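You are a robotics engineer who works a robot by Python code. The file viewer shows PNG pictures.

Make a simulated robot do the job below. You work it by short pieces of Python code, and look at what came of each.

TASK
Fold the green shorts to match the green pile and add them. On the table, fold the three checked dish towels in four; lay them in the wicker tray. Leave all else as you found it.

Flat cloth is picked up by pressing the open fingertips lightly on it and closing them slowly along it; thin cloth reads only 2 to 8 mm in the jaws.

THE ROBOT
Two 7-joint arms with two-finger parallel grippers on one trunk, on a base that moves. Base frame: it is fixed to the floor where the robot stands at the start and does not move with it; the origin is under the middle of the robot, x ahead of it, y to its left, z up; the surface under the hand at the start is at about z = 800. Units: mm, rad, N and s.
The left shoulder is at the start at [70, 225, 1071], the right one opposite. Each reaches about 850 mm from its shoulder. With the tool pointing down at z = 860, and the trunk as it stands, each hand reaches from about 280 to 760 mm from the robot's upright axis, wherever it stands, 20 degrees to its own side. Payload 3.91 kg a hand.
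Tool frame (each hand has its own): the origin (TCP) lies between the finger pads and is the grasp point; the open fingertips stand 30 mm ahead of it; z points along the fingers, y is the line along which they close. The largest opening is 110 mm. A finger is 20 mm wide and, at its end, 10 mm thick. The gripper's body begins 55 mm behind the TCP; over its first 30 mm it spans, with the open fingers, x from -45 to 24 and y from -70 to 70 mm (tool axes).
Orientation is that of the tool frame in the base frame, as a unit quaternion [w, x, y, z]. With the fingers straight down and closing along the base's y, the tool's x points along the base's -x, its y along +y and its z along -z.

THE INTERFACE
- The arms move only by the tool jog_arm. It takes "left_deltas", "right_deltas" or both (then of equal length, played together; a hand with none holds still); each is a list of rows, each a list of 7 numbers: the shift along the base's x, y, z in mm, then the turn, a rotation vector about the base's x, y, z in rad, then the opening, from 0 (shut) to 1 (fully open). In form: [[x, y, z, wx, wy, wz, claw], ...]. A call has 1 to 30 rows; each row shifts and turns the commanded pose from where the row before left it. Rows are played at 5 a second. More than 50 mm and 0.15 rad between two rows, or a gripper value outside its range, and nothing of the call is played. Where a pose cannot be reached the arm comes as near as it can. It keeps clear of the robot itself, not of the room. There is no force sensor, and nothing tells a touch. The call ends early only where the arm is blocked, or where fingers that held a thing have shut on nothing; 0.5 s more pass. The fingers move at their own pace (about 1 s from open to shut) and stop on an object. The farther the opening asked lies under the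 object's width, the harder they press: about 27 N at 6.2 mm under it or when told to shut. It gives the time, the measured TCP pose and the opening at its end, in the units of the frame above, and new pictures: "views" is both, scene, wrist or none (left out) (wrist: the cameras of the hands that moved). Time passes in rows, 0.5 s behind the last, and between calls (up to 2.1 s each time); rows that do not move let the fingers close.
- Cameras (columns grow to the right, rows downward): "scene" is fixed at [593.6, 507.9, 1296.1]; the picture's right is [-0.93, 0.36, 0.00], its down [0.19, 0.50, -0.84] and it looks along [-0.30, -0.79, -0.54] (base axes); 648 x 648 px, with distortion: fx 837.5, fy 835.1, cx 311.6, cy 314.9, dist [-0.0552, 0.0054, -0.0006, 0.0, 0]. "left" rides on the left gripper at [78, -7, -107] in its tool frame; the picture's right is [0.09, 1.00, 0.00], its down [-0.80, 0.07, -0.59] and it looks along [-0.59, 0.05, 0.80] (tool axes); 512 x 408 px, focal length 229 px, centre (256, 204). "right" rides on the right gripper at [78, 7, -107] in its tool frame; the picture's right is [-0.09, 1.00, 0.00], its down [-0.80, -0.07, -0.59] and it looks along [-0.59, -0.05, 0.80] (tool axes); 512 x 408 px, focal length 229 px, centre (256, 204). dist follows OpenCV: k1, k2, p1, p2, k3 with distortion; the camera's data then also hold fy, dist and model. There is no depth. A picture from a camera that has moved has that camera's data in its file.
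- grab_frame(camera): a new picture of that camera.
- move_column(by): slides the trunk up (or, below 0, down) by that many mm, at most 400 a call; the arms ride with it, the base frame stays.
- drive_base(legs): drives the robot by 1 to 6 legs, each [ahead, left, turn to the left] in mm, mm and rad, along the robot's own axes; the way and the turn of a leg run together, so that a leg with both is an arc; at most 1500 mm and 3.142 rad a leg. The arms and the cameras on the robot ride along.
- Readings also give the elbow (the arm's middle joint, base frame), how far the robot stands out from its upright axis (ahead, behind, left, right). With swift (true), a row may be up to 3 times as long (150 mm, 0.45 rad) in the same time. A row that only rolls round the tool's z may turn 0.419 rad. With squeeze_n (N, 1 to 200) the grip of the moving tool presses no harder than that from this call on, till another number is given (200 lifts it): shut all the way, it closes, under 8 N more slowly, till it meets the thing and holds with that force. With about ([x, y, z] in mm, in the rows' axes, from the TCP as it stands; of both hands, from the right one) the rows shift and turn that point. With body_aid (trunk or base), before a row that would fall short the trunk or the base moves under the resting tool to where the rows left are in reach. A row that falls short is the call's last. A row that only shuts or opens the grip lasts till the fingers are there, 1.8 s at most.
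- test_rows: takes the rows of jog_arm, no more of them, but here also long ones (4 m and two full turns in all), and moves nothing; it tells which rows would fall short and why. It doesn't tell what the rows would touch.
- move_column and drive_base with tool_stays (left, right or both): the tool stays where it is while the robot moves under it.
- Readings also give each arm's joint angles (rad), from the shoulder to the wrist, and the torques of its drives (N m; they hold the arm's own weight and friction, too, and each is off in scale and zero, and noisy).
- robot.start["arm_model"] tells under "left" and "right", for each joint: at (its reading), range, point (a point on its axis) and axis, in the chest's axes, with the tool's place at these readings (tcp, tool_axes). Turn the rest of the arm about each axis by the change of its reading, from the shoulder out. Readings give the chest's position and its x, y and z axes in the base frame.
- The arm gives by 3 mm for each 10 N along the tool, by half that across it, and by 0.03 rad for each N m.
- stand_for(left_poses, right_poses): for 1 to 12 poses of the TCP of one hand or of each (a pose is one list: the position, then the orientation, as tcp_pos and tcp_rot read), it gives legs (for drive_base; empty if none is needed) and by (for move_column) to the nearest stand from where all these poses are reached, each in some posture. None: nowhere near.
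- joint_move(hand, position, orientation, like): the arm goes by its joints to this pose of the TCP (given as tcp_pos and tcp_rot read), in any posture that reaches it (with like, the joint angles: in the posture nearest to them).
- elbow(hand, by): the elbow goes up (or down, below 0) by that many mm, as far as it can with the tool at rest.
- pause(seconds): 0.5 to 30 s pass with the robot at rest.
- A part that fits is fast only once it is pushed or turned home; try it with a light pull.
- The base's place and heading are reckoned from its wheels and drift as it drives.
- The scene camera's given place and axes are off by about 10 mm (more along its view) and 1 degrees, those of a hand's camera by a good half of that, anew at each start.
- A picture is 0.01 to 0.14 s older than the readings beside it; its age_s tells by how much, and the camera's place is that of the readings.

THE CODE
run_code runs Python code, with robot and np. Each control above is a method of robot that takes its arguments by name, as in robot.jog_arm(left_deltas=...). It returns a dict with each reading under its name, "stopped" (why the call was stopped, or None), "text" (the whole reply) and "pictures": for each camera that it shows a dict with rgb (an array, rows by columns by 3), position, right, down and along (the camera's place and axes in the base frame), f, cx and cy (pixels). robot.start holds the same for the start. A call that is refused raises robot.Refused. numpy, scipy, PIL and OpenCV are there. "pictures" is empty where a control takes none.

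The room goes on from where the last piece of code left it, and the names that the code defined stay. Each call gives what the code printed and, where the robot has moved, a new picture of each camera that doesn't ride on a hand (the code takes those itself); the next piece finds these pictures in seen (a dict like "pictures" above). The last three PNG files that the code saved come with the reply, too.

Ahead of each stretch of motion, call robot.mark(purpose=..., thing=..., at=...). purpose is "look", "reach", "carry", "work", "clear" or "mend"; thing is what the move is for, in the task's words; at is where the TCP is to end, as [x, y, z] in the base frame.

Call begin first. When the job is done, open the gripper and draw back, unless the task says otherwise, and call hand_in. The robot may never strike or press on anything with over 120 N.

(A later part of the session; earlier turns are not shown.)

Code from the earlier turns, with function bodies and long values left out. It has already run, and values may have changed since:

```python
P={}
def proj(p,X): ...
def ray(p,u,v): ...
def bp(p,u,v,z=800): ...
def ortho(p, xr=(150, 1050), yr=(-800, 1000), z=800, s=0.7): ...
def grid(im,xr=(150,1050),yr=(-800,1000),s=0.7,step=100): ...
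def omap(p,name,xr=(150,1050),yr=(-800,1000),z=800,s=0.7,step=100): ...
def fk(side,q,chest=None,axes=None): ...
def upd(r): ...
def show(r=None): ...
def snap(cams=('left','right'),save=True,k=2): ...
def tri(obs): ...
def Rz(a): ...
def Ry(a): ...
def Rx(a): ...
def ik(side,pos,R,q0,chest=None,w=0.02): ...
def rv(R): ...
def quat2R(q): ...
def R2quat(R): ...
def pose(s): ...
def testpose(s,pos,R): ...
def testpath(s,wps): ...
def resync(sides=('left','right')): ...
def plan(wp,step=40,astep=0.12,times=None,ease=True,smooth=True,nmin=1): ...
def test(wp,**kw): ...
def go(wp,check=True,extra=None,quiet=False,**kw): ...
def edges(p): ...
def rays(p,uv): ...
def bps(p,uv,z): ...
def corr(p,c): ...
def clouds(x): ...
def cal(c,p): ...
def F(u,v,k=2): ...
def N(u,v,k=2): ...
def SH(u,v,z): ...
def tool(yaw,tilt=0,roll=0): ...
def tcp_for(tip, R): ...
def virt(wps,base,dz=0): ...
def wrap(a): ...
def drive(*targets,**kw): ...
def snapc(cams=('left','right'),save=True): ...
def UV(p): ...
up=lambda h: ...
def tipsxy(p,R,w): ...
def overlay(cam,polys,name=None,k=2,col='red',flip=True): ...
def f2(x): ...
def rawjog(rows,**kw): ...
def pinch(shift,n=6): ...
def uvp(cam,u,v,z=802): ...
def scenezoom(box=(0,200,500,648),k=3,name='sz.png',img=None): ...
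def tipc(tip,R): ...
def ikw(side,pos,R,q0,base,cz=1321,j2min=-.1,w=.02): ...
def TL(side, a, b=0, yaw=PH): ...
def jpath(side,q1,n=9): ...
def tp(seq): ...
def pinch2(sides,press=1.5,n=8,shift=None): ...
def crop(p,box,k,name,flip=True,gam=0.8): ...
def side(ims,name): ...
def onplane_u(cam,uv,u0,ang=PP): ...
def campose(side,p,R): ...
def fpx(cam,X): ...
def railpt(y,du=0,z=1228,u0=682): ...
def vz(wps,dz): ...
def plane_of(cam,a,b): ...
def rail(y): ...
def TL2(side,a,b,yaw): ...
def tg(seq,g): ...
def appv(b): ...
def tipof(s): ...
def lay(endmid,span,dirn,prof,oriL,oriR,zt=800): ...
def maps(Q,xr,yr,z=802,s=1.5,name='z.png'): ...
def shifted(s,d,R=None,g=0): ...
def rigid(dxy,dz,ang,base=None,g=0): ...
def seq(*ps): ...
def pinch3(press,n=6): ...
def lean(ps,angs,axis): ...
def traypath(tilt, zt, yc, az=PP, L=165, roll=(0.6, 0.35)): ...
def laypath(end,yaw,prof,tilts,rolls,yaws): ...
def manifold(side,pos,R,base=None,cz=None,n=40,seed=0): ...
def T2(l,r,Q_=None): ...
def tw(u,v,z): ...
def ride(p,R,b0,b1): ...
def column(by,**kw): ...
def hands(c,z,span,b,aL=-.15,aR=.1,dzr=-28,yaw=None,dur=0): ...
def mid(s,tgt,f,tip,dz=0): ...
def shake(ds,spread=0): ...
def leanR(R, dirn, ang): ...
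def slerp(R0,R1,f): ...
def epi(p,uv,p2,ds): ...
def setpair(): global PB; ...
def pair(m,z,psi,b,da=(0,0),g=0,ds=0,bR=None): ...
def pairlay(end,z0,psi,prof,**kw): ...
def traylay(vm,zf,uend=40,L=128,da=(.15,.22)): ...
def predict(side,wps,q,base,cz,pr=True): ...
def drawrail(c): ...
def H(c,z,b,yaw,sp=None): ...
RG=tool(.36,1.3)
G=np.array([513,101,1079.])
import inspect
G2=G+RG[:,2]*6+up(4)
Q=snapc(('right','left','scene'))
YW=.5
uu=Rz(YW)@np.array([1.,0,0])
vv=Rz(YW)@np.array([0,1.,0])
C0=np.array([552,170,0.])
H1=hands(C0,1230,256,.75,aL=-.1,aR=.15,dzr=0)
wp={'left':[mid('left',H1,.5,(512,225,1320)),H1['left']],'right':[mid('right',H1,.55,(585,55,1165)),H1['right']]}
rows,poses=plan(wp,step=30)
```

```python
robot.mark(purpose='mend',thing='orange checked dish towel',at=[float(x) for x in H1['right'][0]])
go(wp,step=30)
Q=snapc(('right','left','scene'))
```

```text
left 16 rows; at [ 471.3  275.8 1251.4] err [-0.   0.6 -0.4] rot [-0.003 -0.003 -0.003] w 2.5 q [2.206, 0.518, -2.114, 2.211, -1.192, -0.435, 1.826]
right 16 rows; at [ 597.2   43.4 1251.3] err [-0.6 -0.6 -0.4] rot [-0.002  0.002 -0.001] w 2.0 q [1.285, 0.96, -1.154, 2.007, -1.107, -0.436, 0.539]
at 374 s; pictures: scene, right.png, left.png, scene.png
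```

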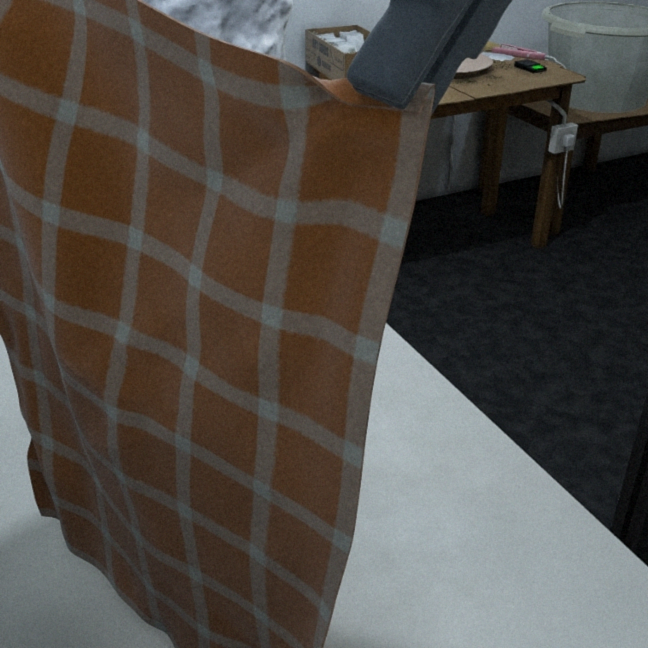

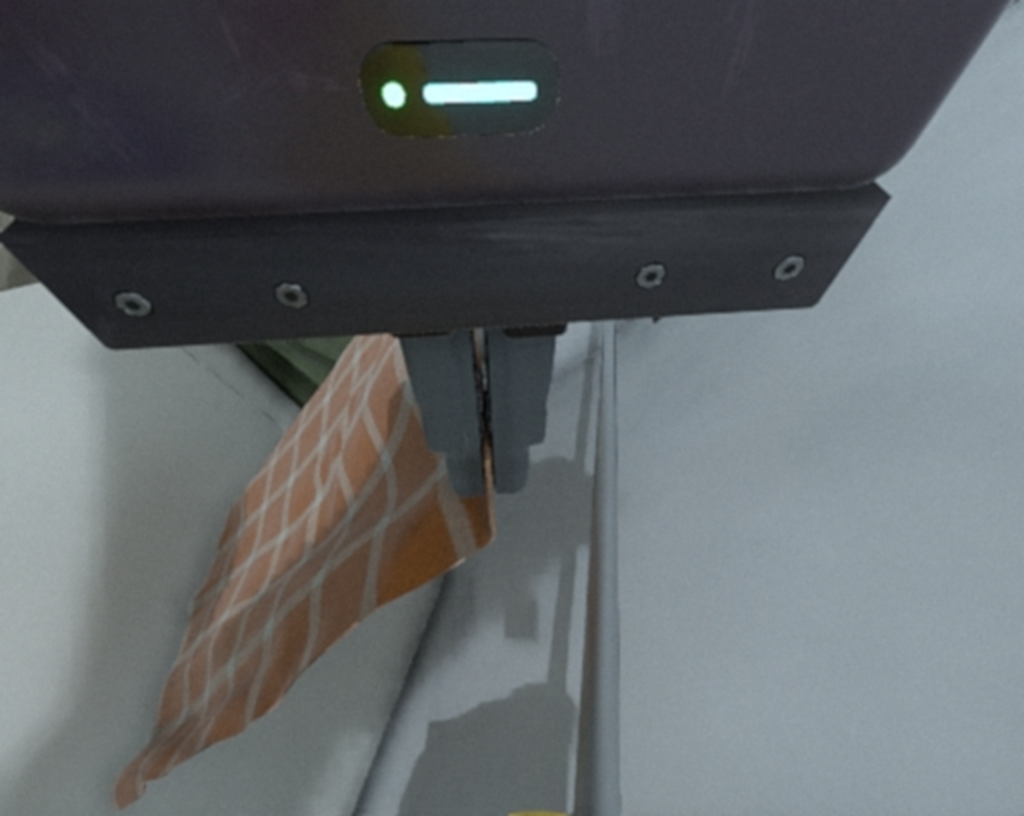

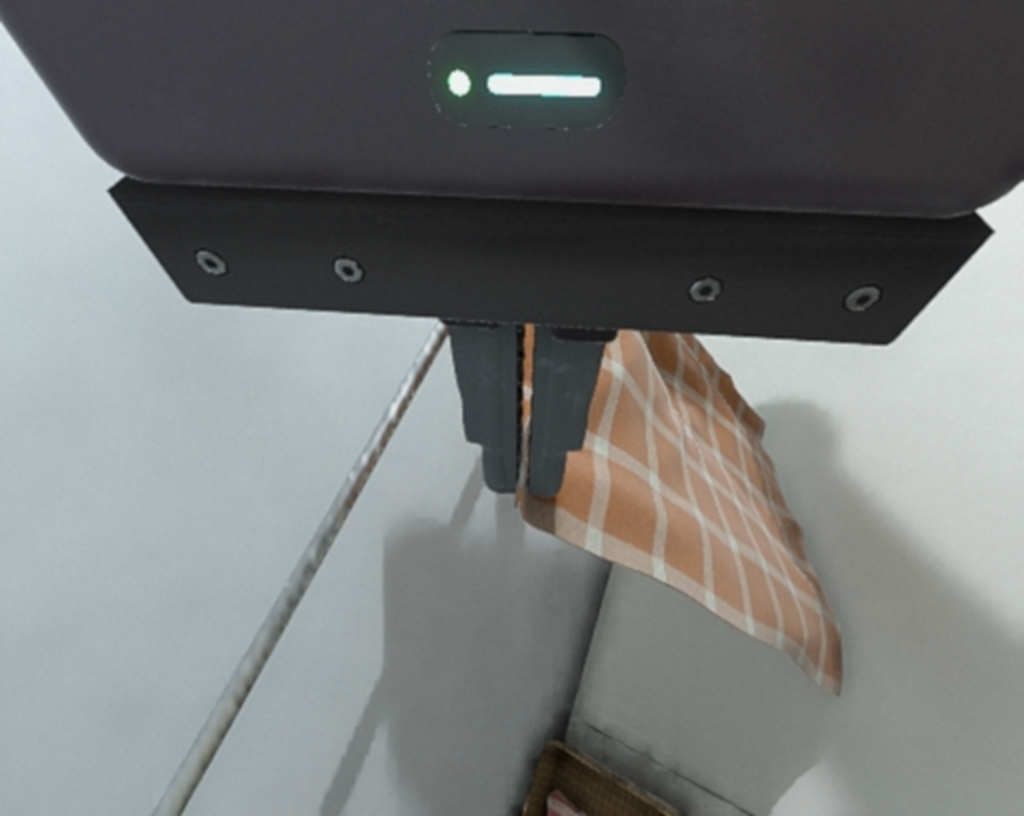

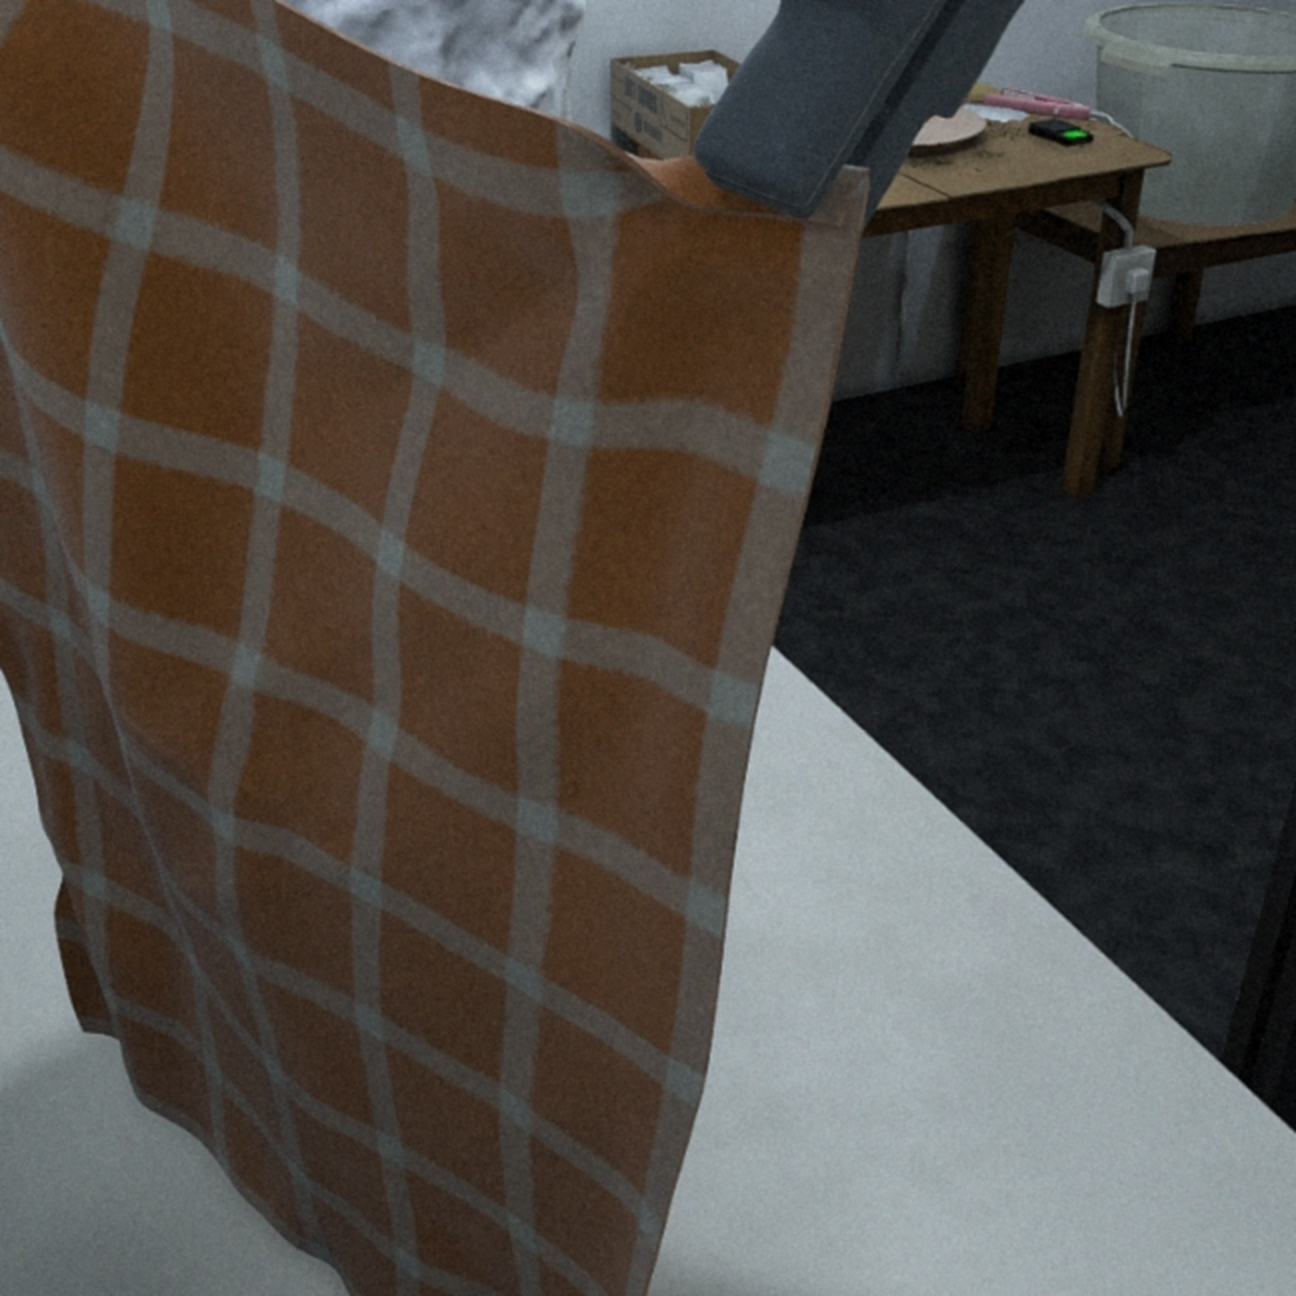

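```python
X,e=tri([(Q['scene'],41,515),(Q['right'],*F(122,808))]); print(X.round(1),e)
X,e=tri([(Q['scene'],41,515),(Q['left'],*F(764,428))]); print(X.round(1),e)
print(tipof('left'),tipof('right'))
# left lower corner: ray from left cam, distance 400 from left tip
d=ray(Q['left'],*F(838,694)); o=Q['left']['position']
for t in range(440,540,10):
    X=o+t*d/np.linalg.norm(d); print(t,X.round(0),np.linalg.norm(X-tipof('left')).round(0),(proj(Q['scene'],X)[0]*2).round(0))
crop(P['left'],(420,380,680,620),4,'a.png'); crop(P['right'],(380,380,640,620),4,'b.png')
```

```text
[633.   18.5 856. ] [array([-1.1,  0.2]), array([0.5, 0.3])]
[625.8  34.8 859.4] [array([10.4,  9.8]), array([3.1, 3.6])]
[ 490.634  282.331 1230.   ] [ 613.366   57.669 1230.   ]
440 [493. 282. 898.] 332.0 [ 712. 1476.]
450 [496. 281. 888.] 342.0 [ 699. 1497.]
460 [499. 280. 879.] 351.0 [ 687. 1518.]
470 [502. 280. 869.] 361.0 [ 675. 1538.]
480 [504. 279. 860.] 371.0 [ 664. 1558.]
490 [507. 278. 850.] 380.0 [ 652. 1577.]
500 [510. 277. 840.] 390.0 [ 641. 1596.]
510 [513. 276. 831.] 400.0 [ 630. 1615.]
520 [516. 275. 821.] 410.0 [ 620. 1633.]
530 [518. 274. 812.] 419.0 [ 609. 1650.]
at 374 s; pictures: a.png, b.png
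```

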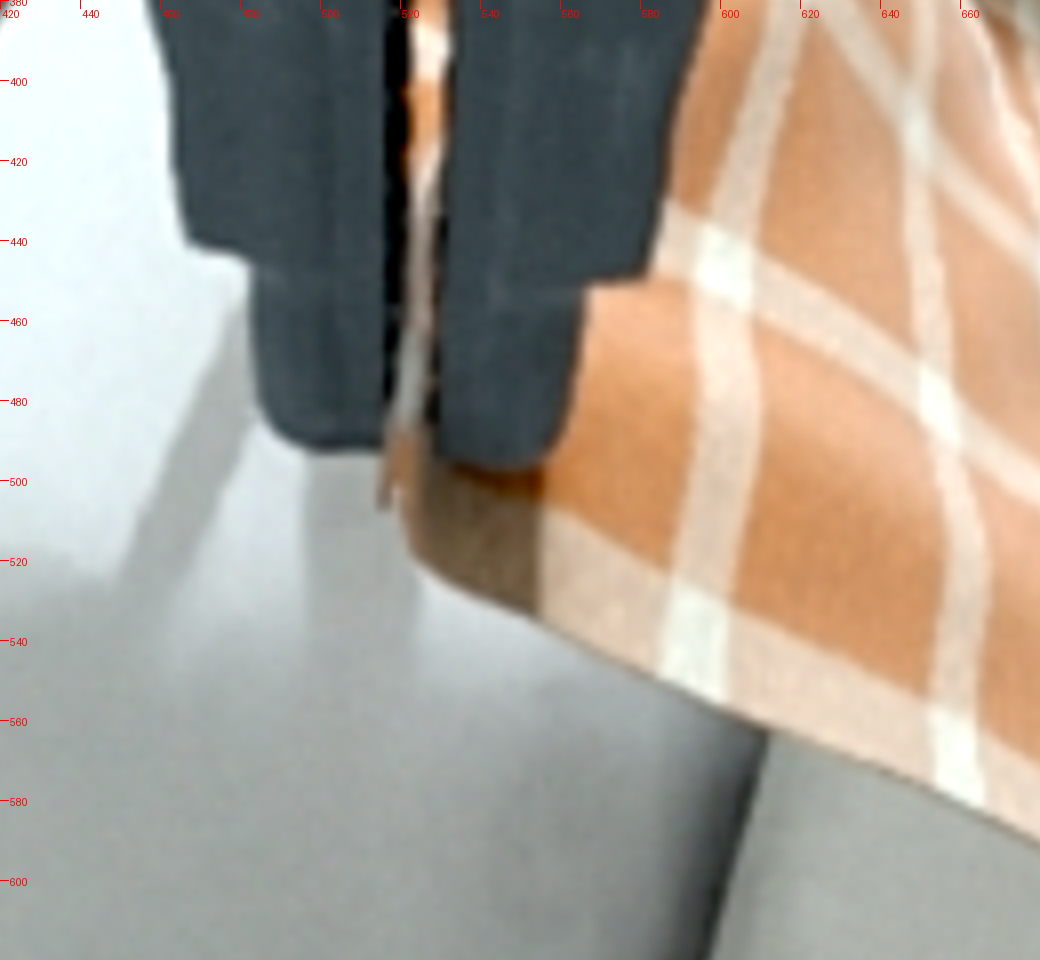

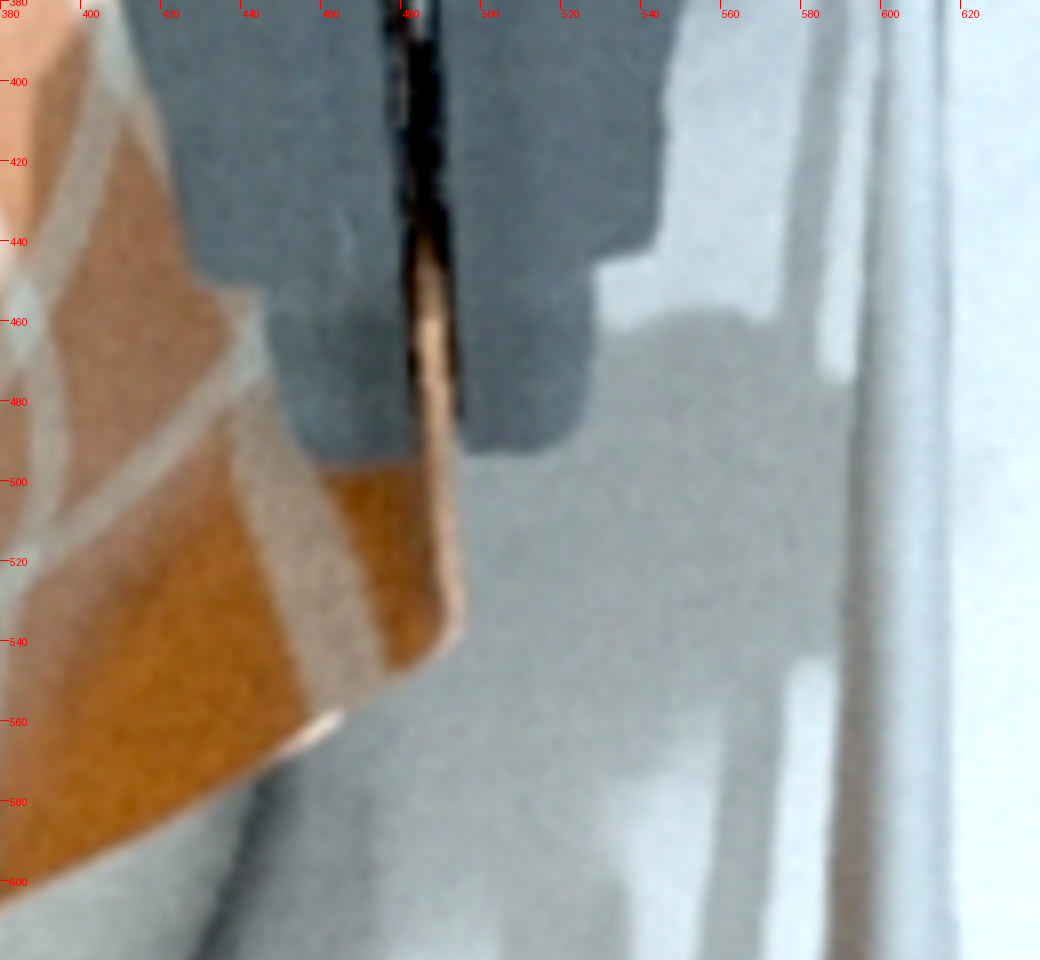

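```python
Q=snapc(('right','left','scene'))
```

```text
at 374 s; pictures: right.png, left.png, scene.png
```

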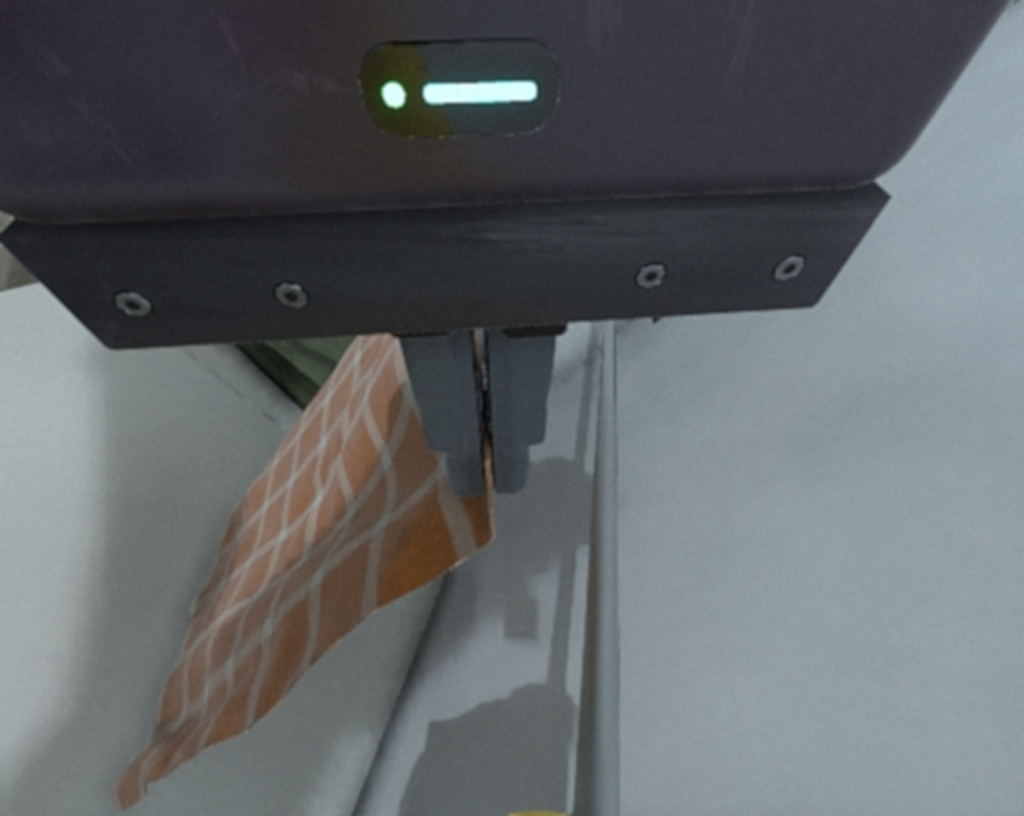

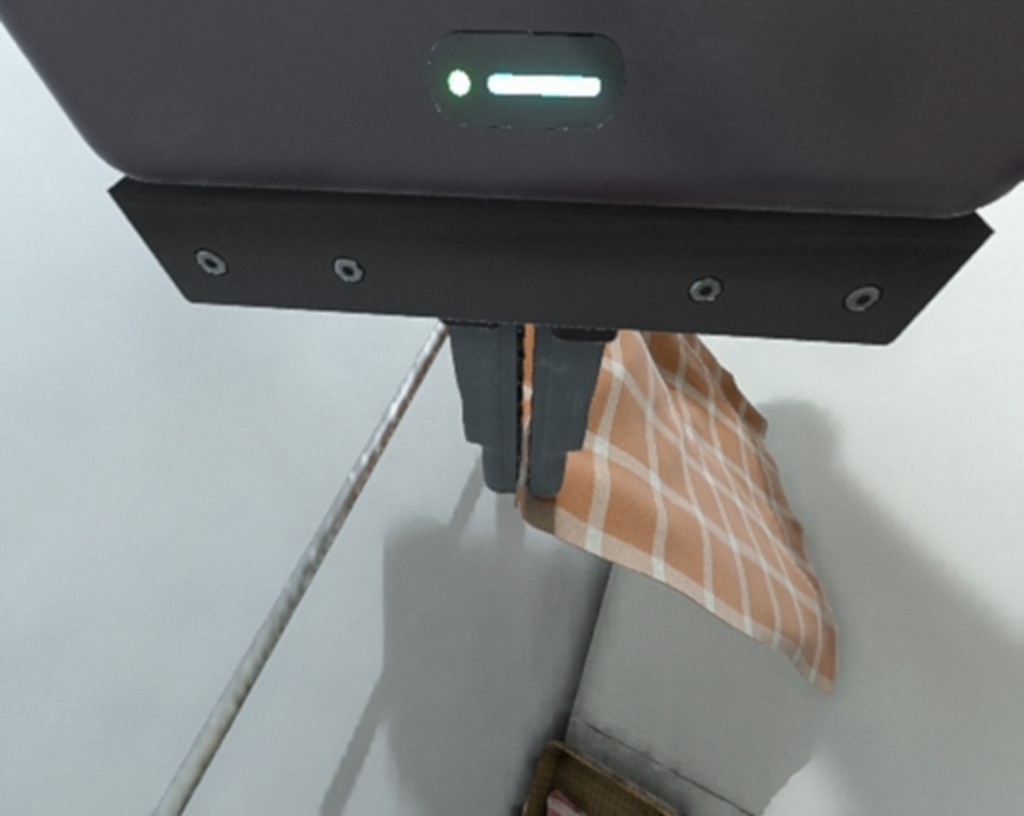

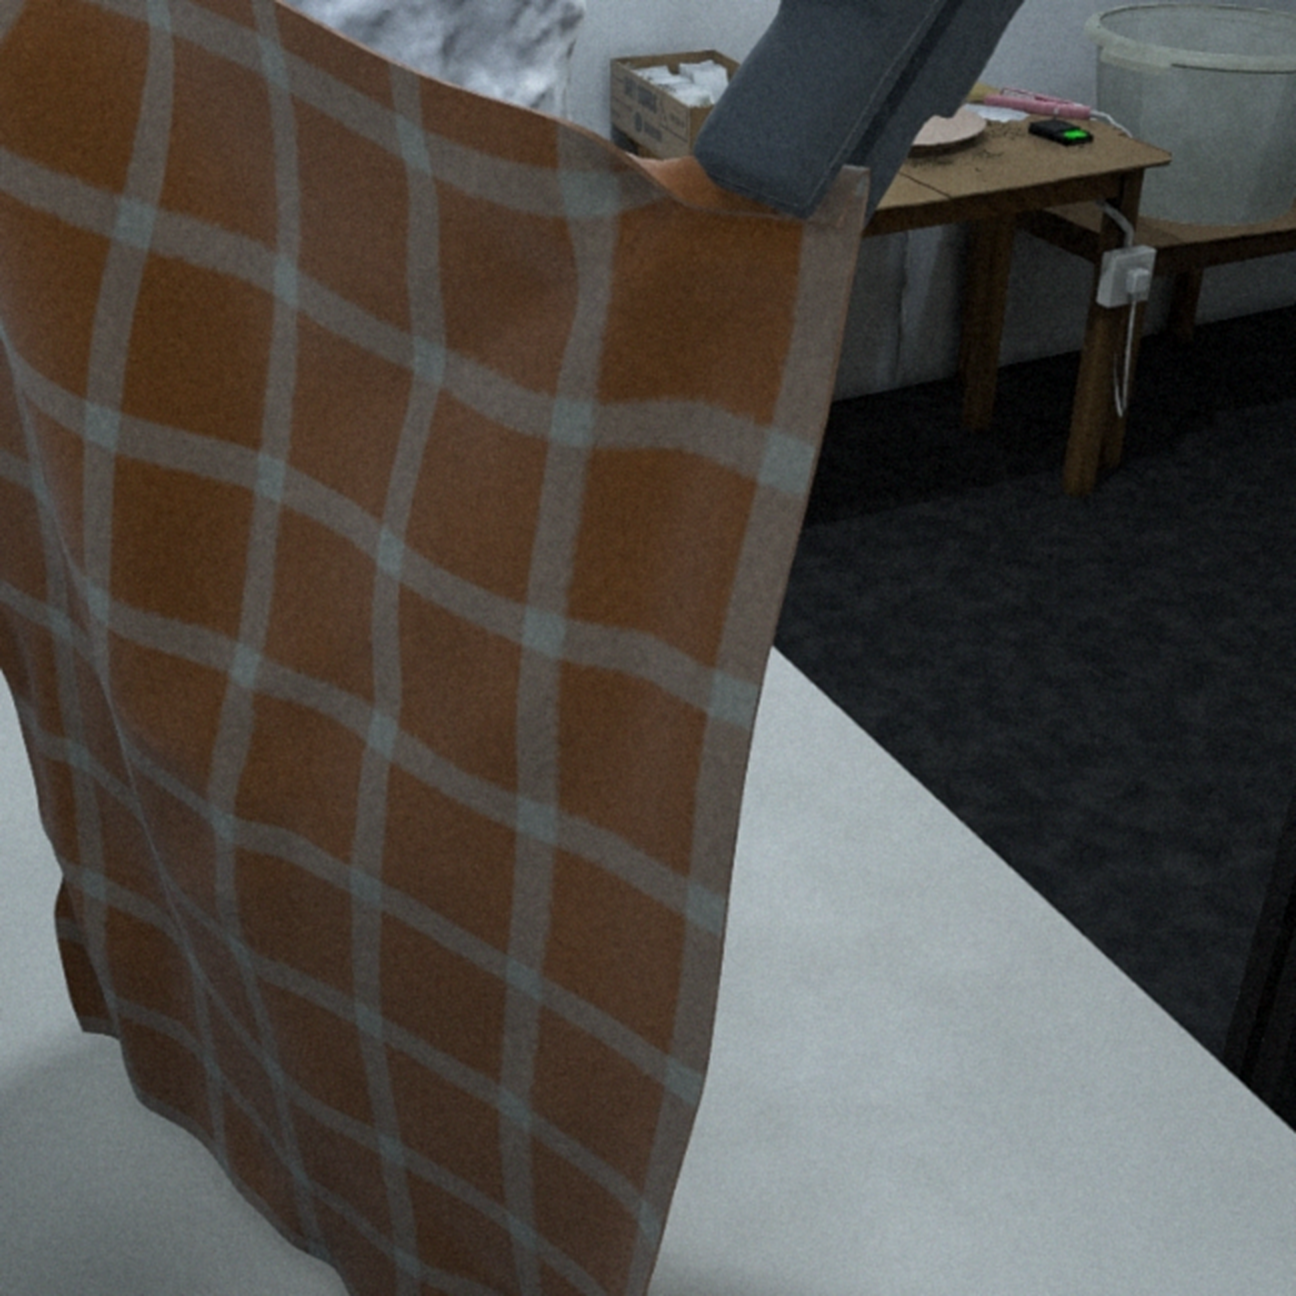

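```python
D=[hands(C0-d*uu,800+h,259,b,aL=-.1,aR=.15,dzr=-5) for d,h,b in [(24,373,.7),(78,323,.55),(146,256,.35),(212,188,.15)]]
robot.mark(purpose='work',thing='orange checked dish towel',at=[float(x) for x in D[-1]['left'][0]])
column(-38)
print(test(seq(*D) if False else {s:[d[s] for d in D] for s in ('left','right')},step=28))
```

```text
chest [24.2, 30.6, 1391.5] stopped None [('left', array([-0.4,  0.3,  0.4])), ('right', array([-1.4, -0.9,  0.7]))]
12 rows: every row is in reach
at 376 s; pictures: scene
```

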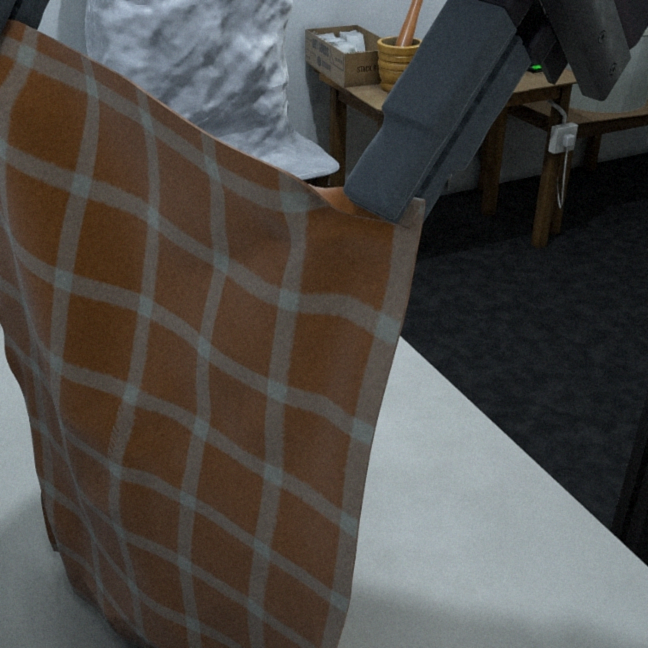

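```python
go(seq(*D),step=28)
Q=snapc(('right','left','scene'))
```

```text
left 12 rows; at [ 298.5  182.3 1017.5] err [-0.  -0.2 -0. ] rot [-0.001 -0.002  0.004] w 2.2 q [1.737, 0.382, -2.206, 2.269, -0.99, -0.412, 1.997]
right 12 rows; at [ 425.4  -52.5 1012.1] err [-0.9 -1.2 -0.2] rot [ 0.001 -0.001 -0.001] w 2.0 q [1.007, 1.091, -1.388, 2.136, -1.199, -0.374, 0.66]
at 380 s; pictures: scene, right.png, left.png, scene.png
```

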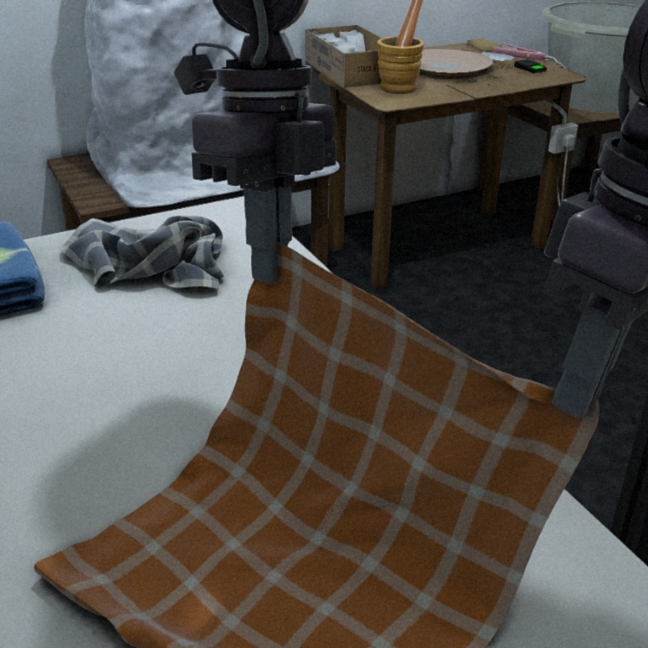

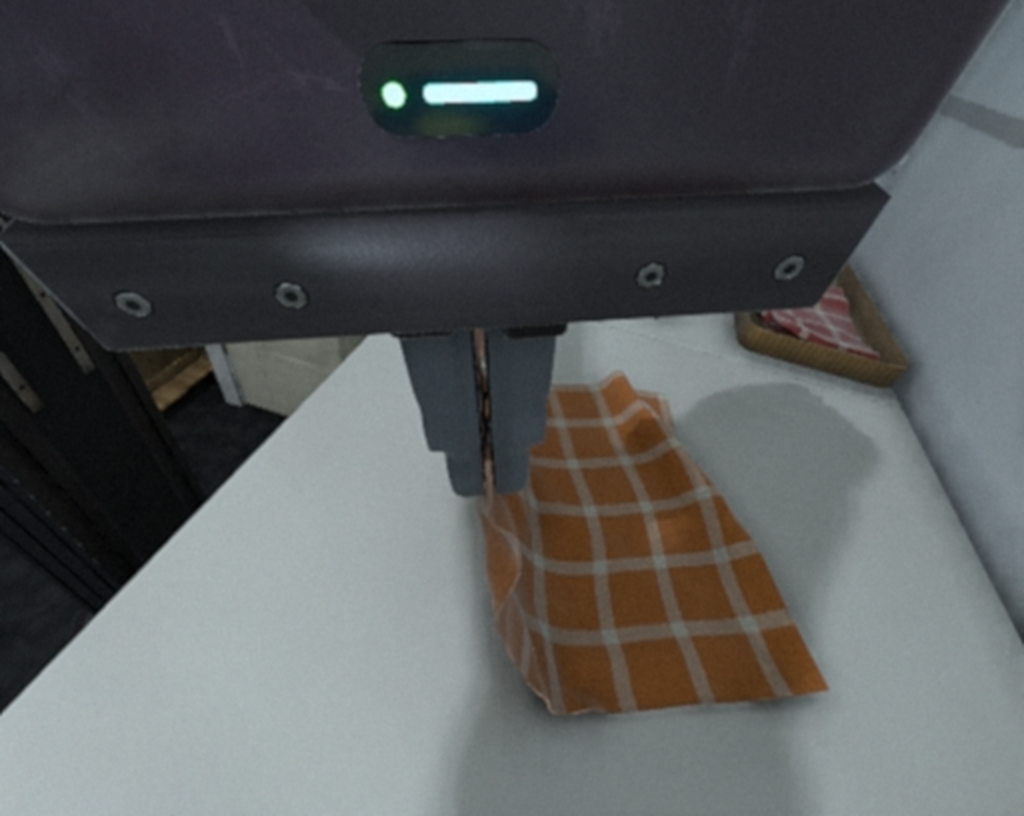

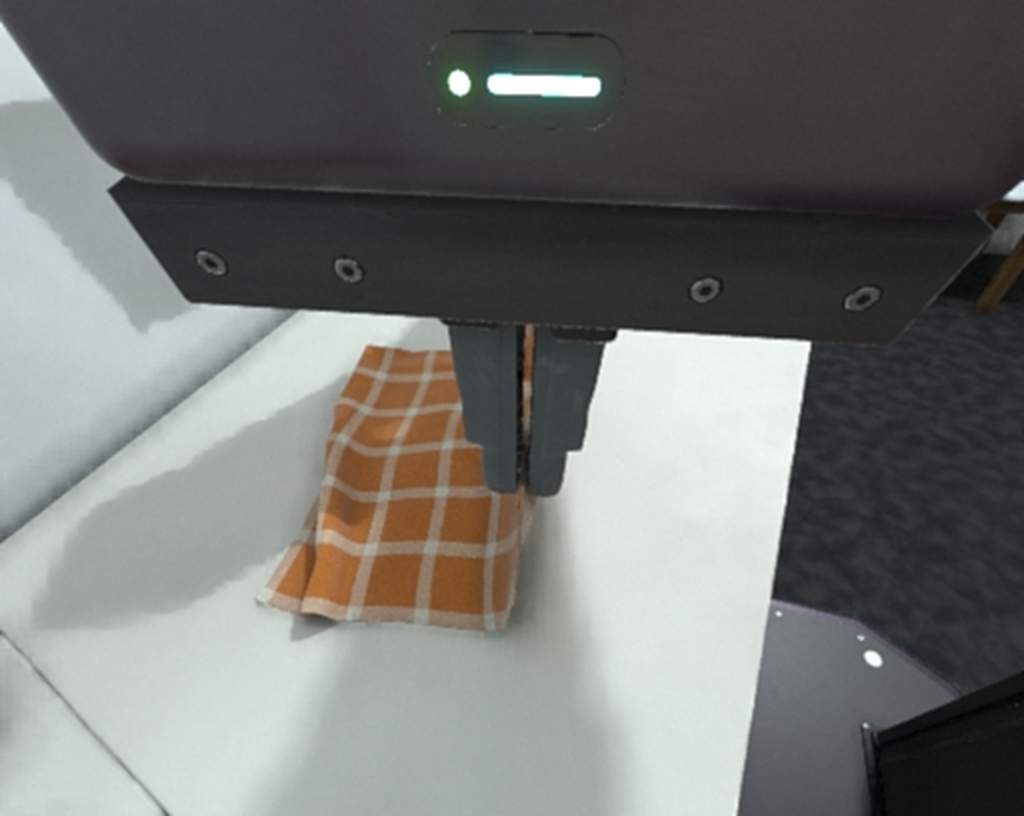

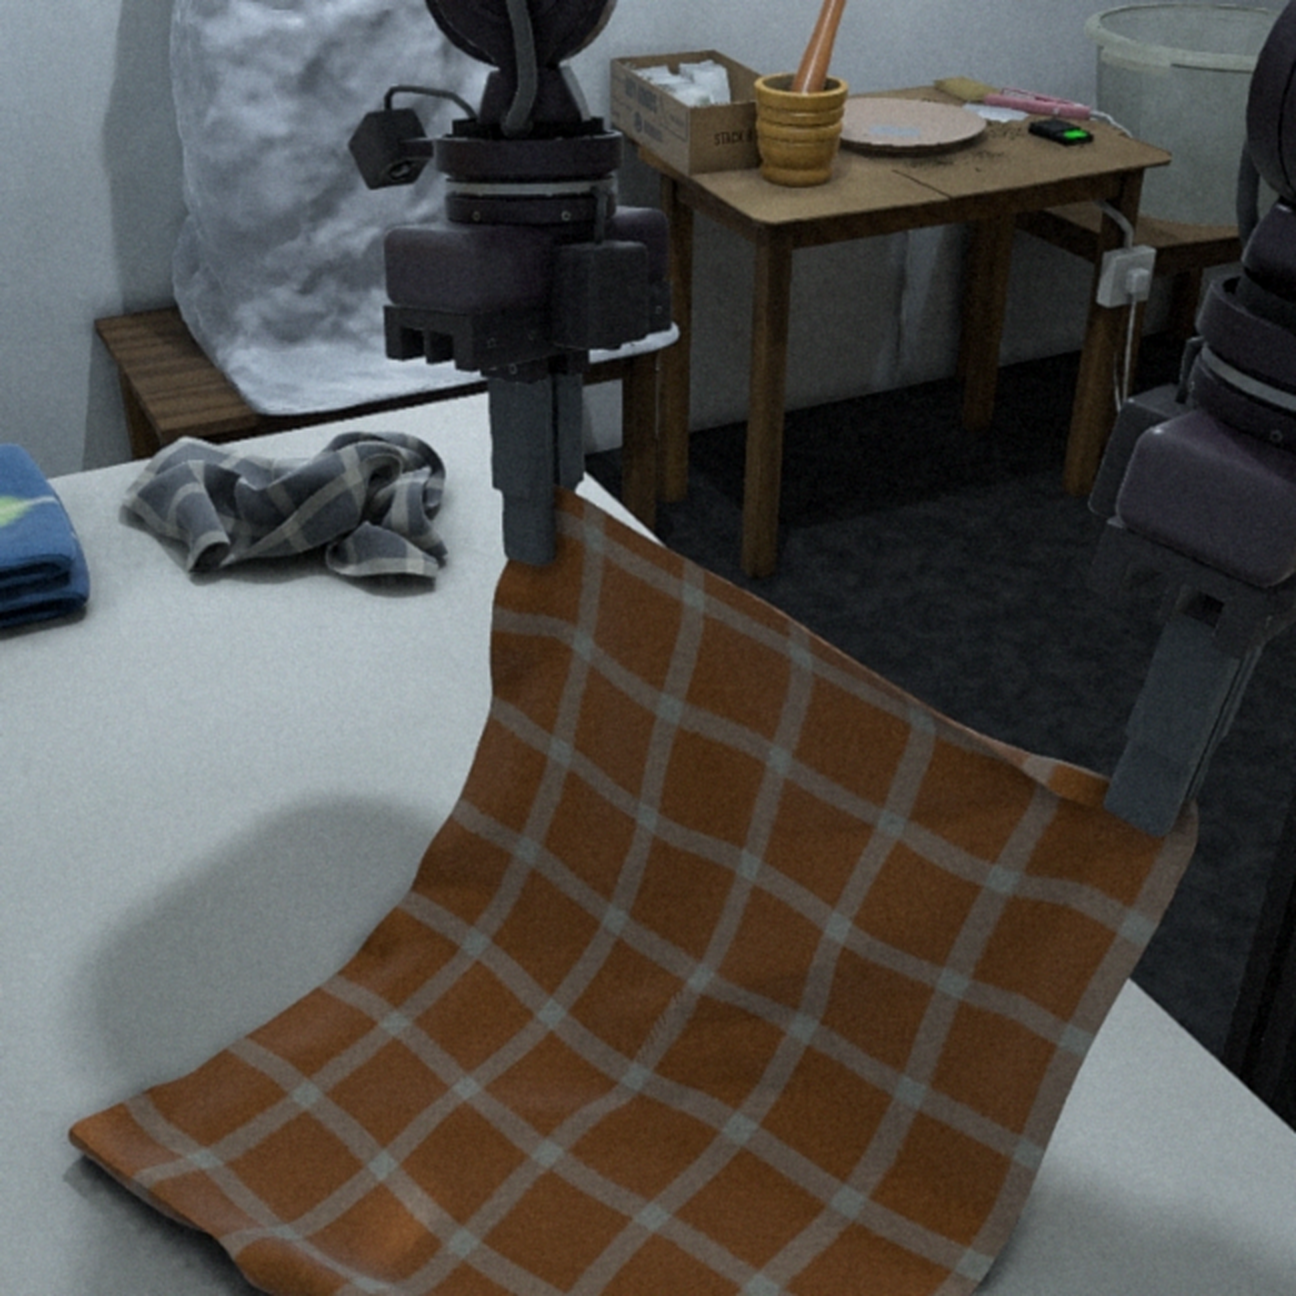

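```python
crop(P['left'],(230,320,560,660),3,'a.png'); crop(P['right'],(520,350,860,730),3,'b.png')
scenezoom((0,470,260,648),5,'c.png') if 'box' in inspect.signature(scenezoom).parameters else None
```

```text
at 380 s; pictures: a.png, b.png, c.png
```

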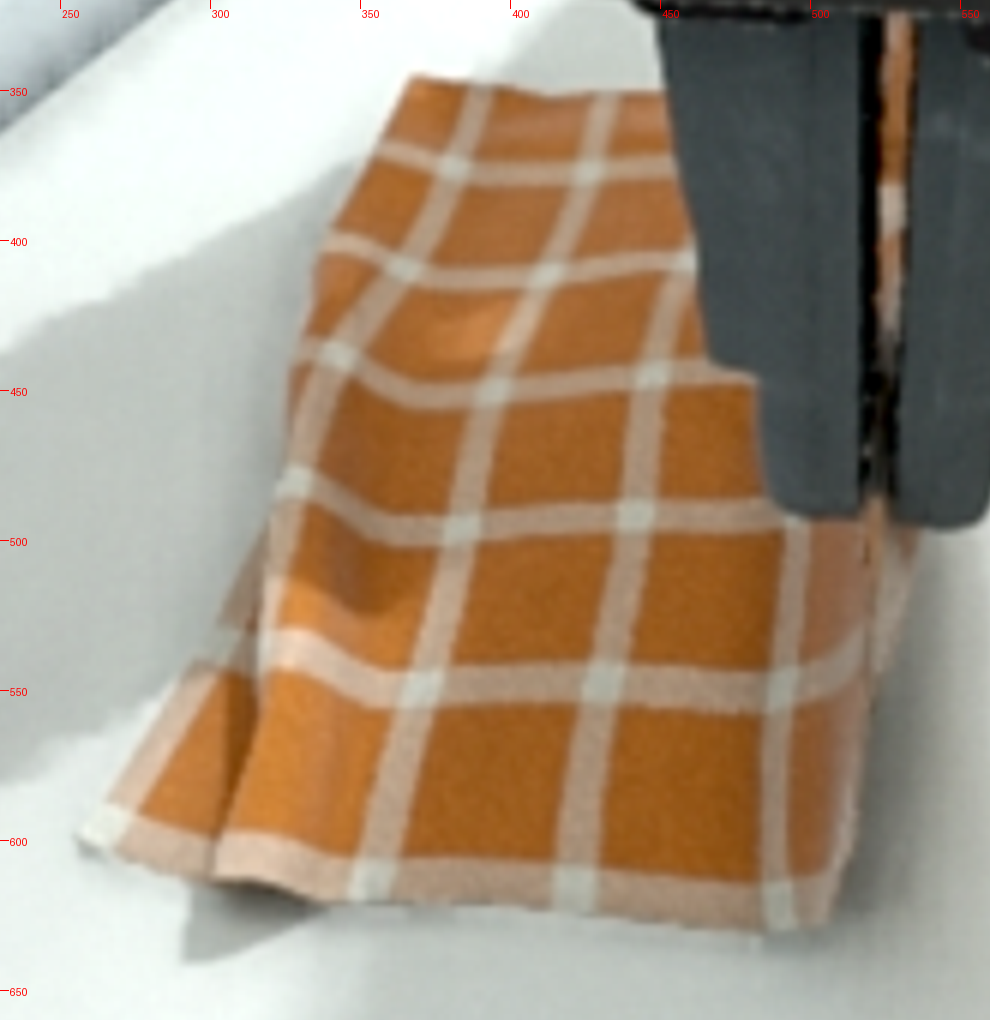

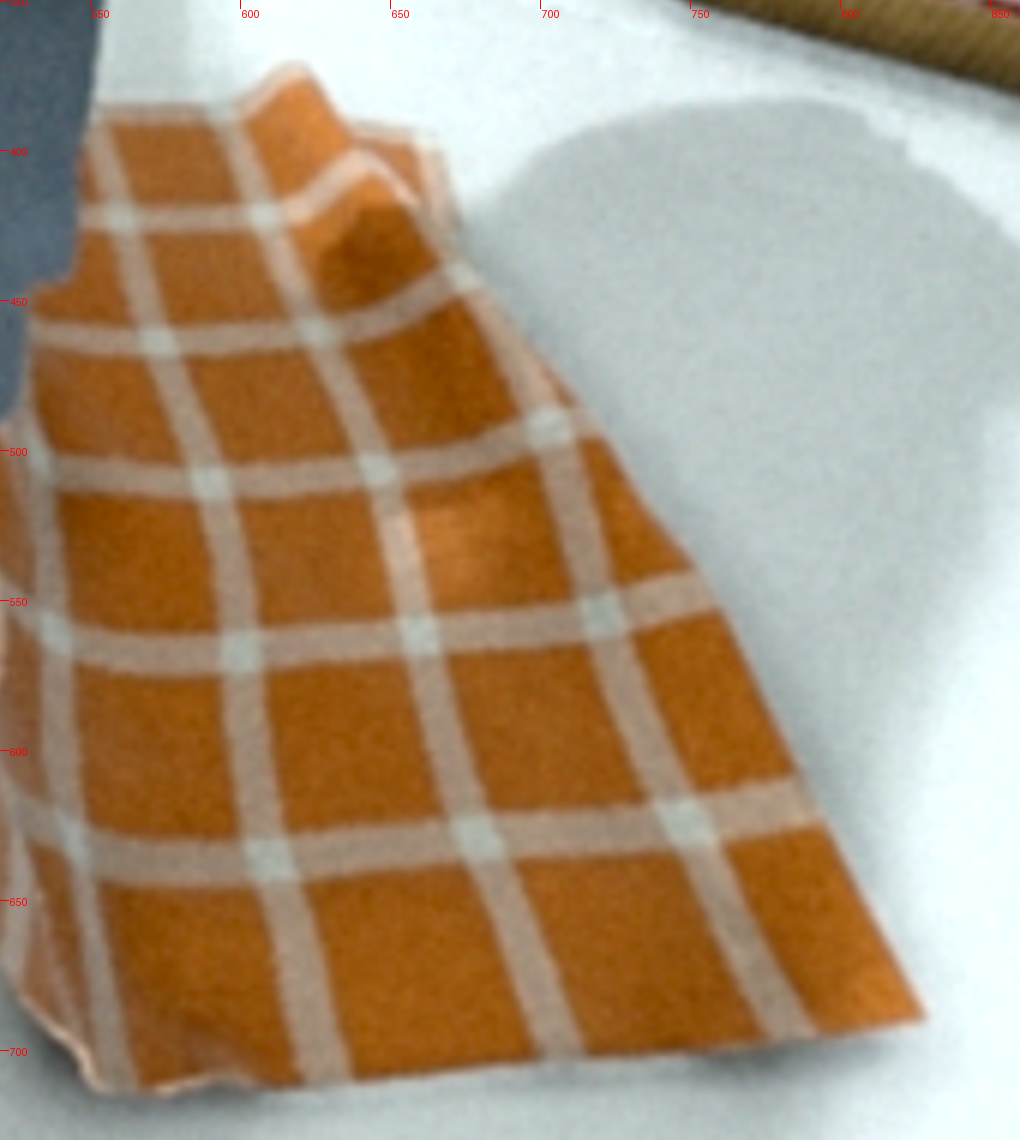

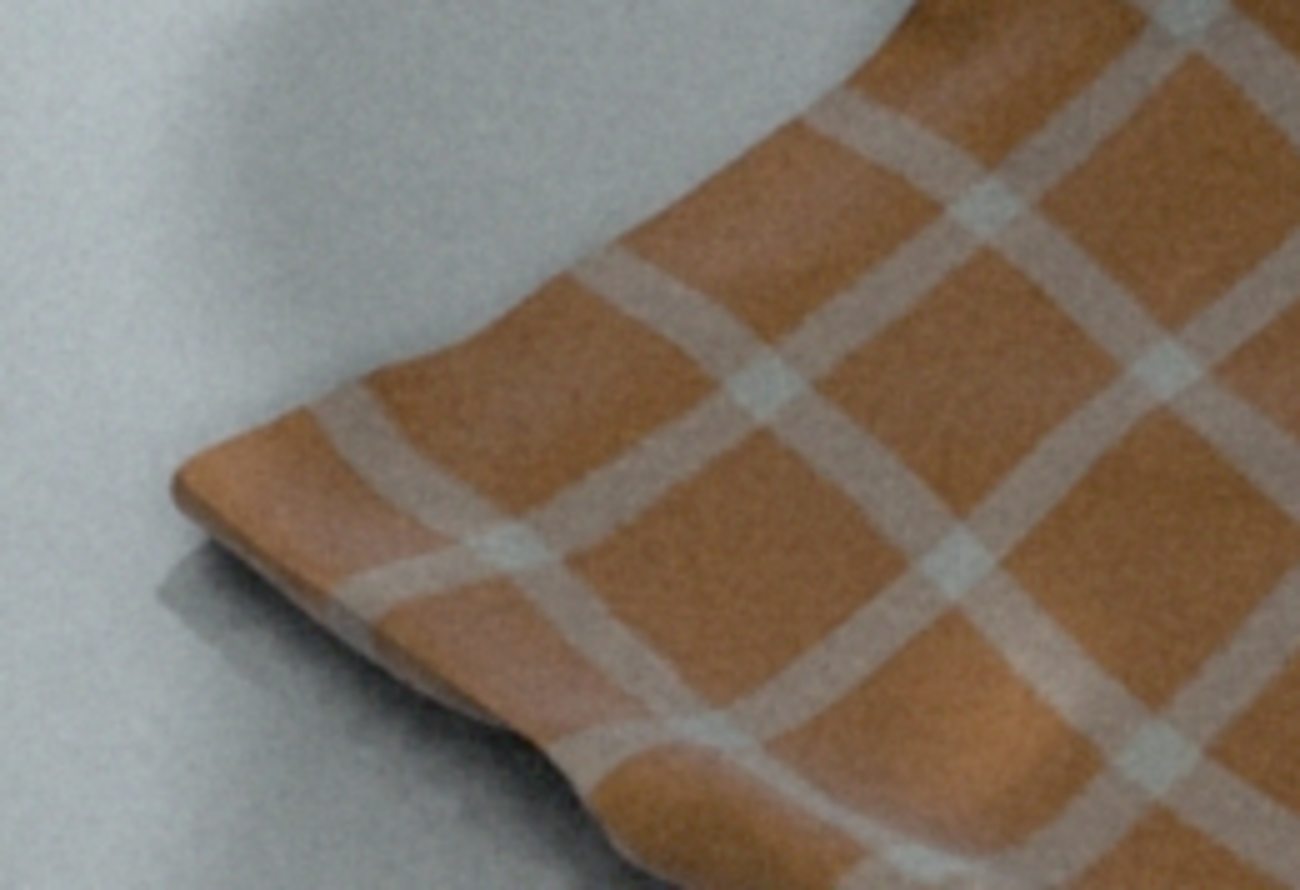

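```python
def uvz(X): X=np.array(X,float); return np.array([(X-C0)@uu,(X-C0)@vv,X[2]]).round(0)
for n,l,r in [('far right fold',(367,345),(828,688)),('far left corner',(257,601),(663,394)),('ridge left edge',(302,605),(617,372)),('s2 c1',(381,375),(750,624)),('s2 c2',(365,409),(720,555)),('s2 c3',(343,437),(703,492)),('s2 c4',(328,481),(673,441)),('s3 c0',(353,614),(597,388)),('s3 c1',(371,550),(606,421)),('s3 c4',(412,411),(660,561)),('s3 c5',(427,376),(680,629))]:
    X,e=T2(l,r); print(n,X,uvz(X),np.round(np.abs(e).max(),1))
print(uvz(tipof('left')),uvz(tipof('right')))
```

```text
far right fold [646.   32.1 812.4] [  16. -166.  812.] 0.3
far left corner [507.3 277.2 800.1] [ 12. 116. 800.] 0.6
ridge left edge [455.5 258.6 821.6] [-42. 124. 822.] 2.2
s2 c1 [601.6  56.4 804.2] [ -11. -123.  804.] 0.3
s2 c2 [577.7 101.1 805.1] [-10. -73. 805.] 0.0
s2 c3 [554.2 142.8 819.4] [-11. -25. 819.] 0.1
s2 c4 [522.  183.4 824.4] [-20.  26. 824.] 0.3
s3 c0 [439.  245.  799.5] [-63. 120. 800.] 1.2
s3 c1 [461.6 203.5 799.6] [-63.  73. 800.] 0.2
s3 c4 [536.4  77.6 799.5] [-58. -74. 800.] 0.1
s3 c5 [556.9  32.4 800.5] [ -62. -123.  800.] 0.5
[-212.  129.  988.] [-212. -130.  983.]
at 380 s; pictures: none, as the robot has not moved
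```

```python
D2=[hands(C0-d*uu,800+h,259,b,aL=-.1,aR=.15,dzr=-3) for d,h,b in [(220,235,.2),(222,274,.27)]]
print(test(seq(*D2),step=22))
robot.mark(purpose='mend',thing='orange checked dish towel',at=[float(x) for x in D2[-1]['left'][0]])
go(seq(*D2),step=22)
Q=snapc(('right','left','scene'))
```

```text
6 rows: every row is in reach
left 6 rows; at [ 287.1  176.8 1102.9] err [0.4 0.8 0.1] rot [ 0.001 -0.     0.004] w 2.2 q [1.955, 0.319, -2.018, 2.484, -1.204, -0.284, 2.323]
right 6 rows; at [ 413.6  -58.8 1099.4] err [-0.9 -1.  -0.2] rot [ 0.005  0.001 -0.001] w 2.0 q [1.122, 1.239, -1.255, 2.403, -1.3, -0.284, 0.815]
at 382 s; pictures: scene, right.png, left.png, scene.png
```

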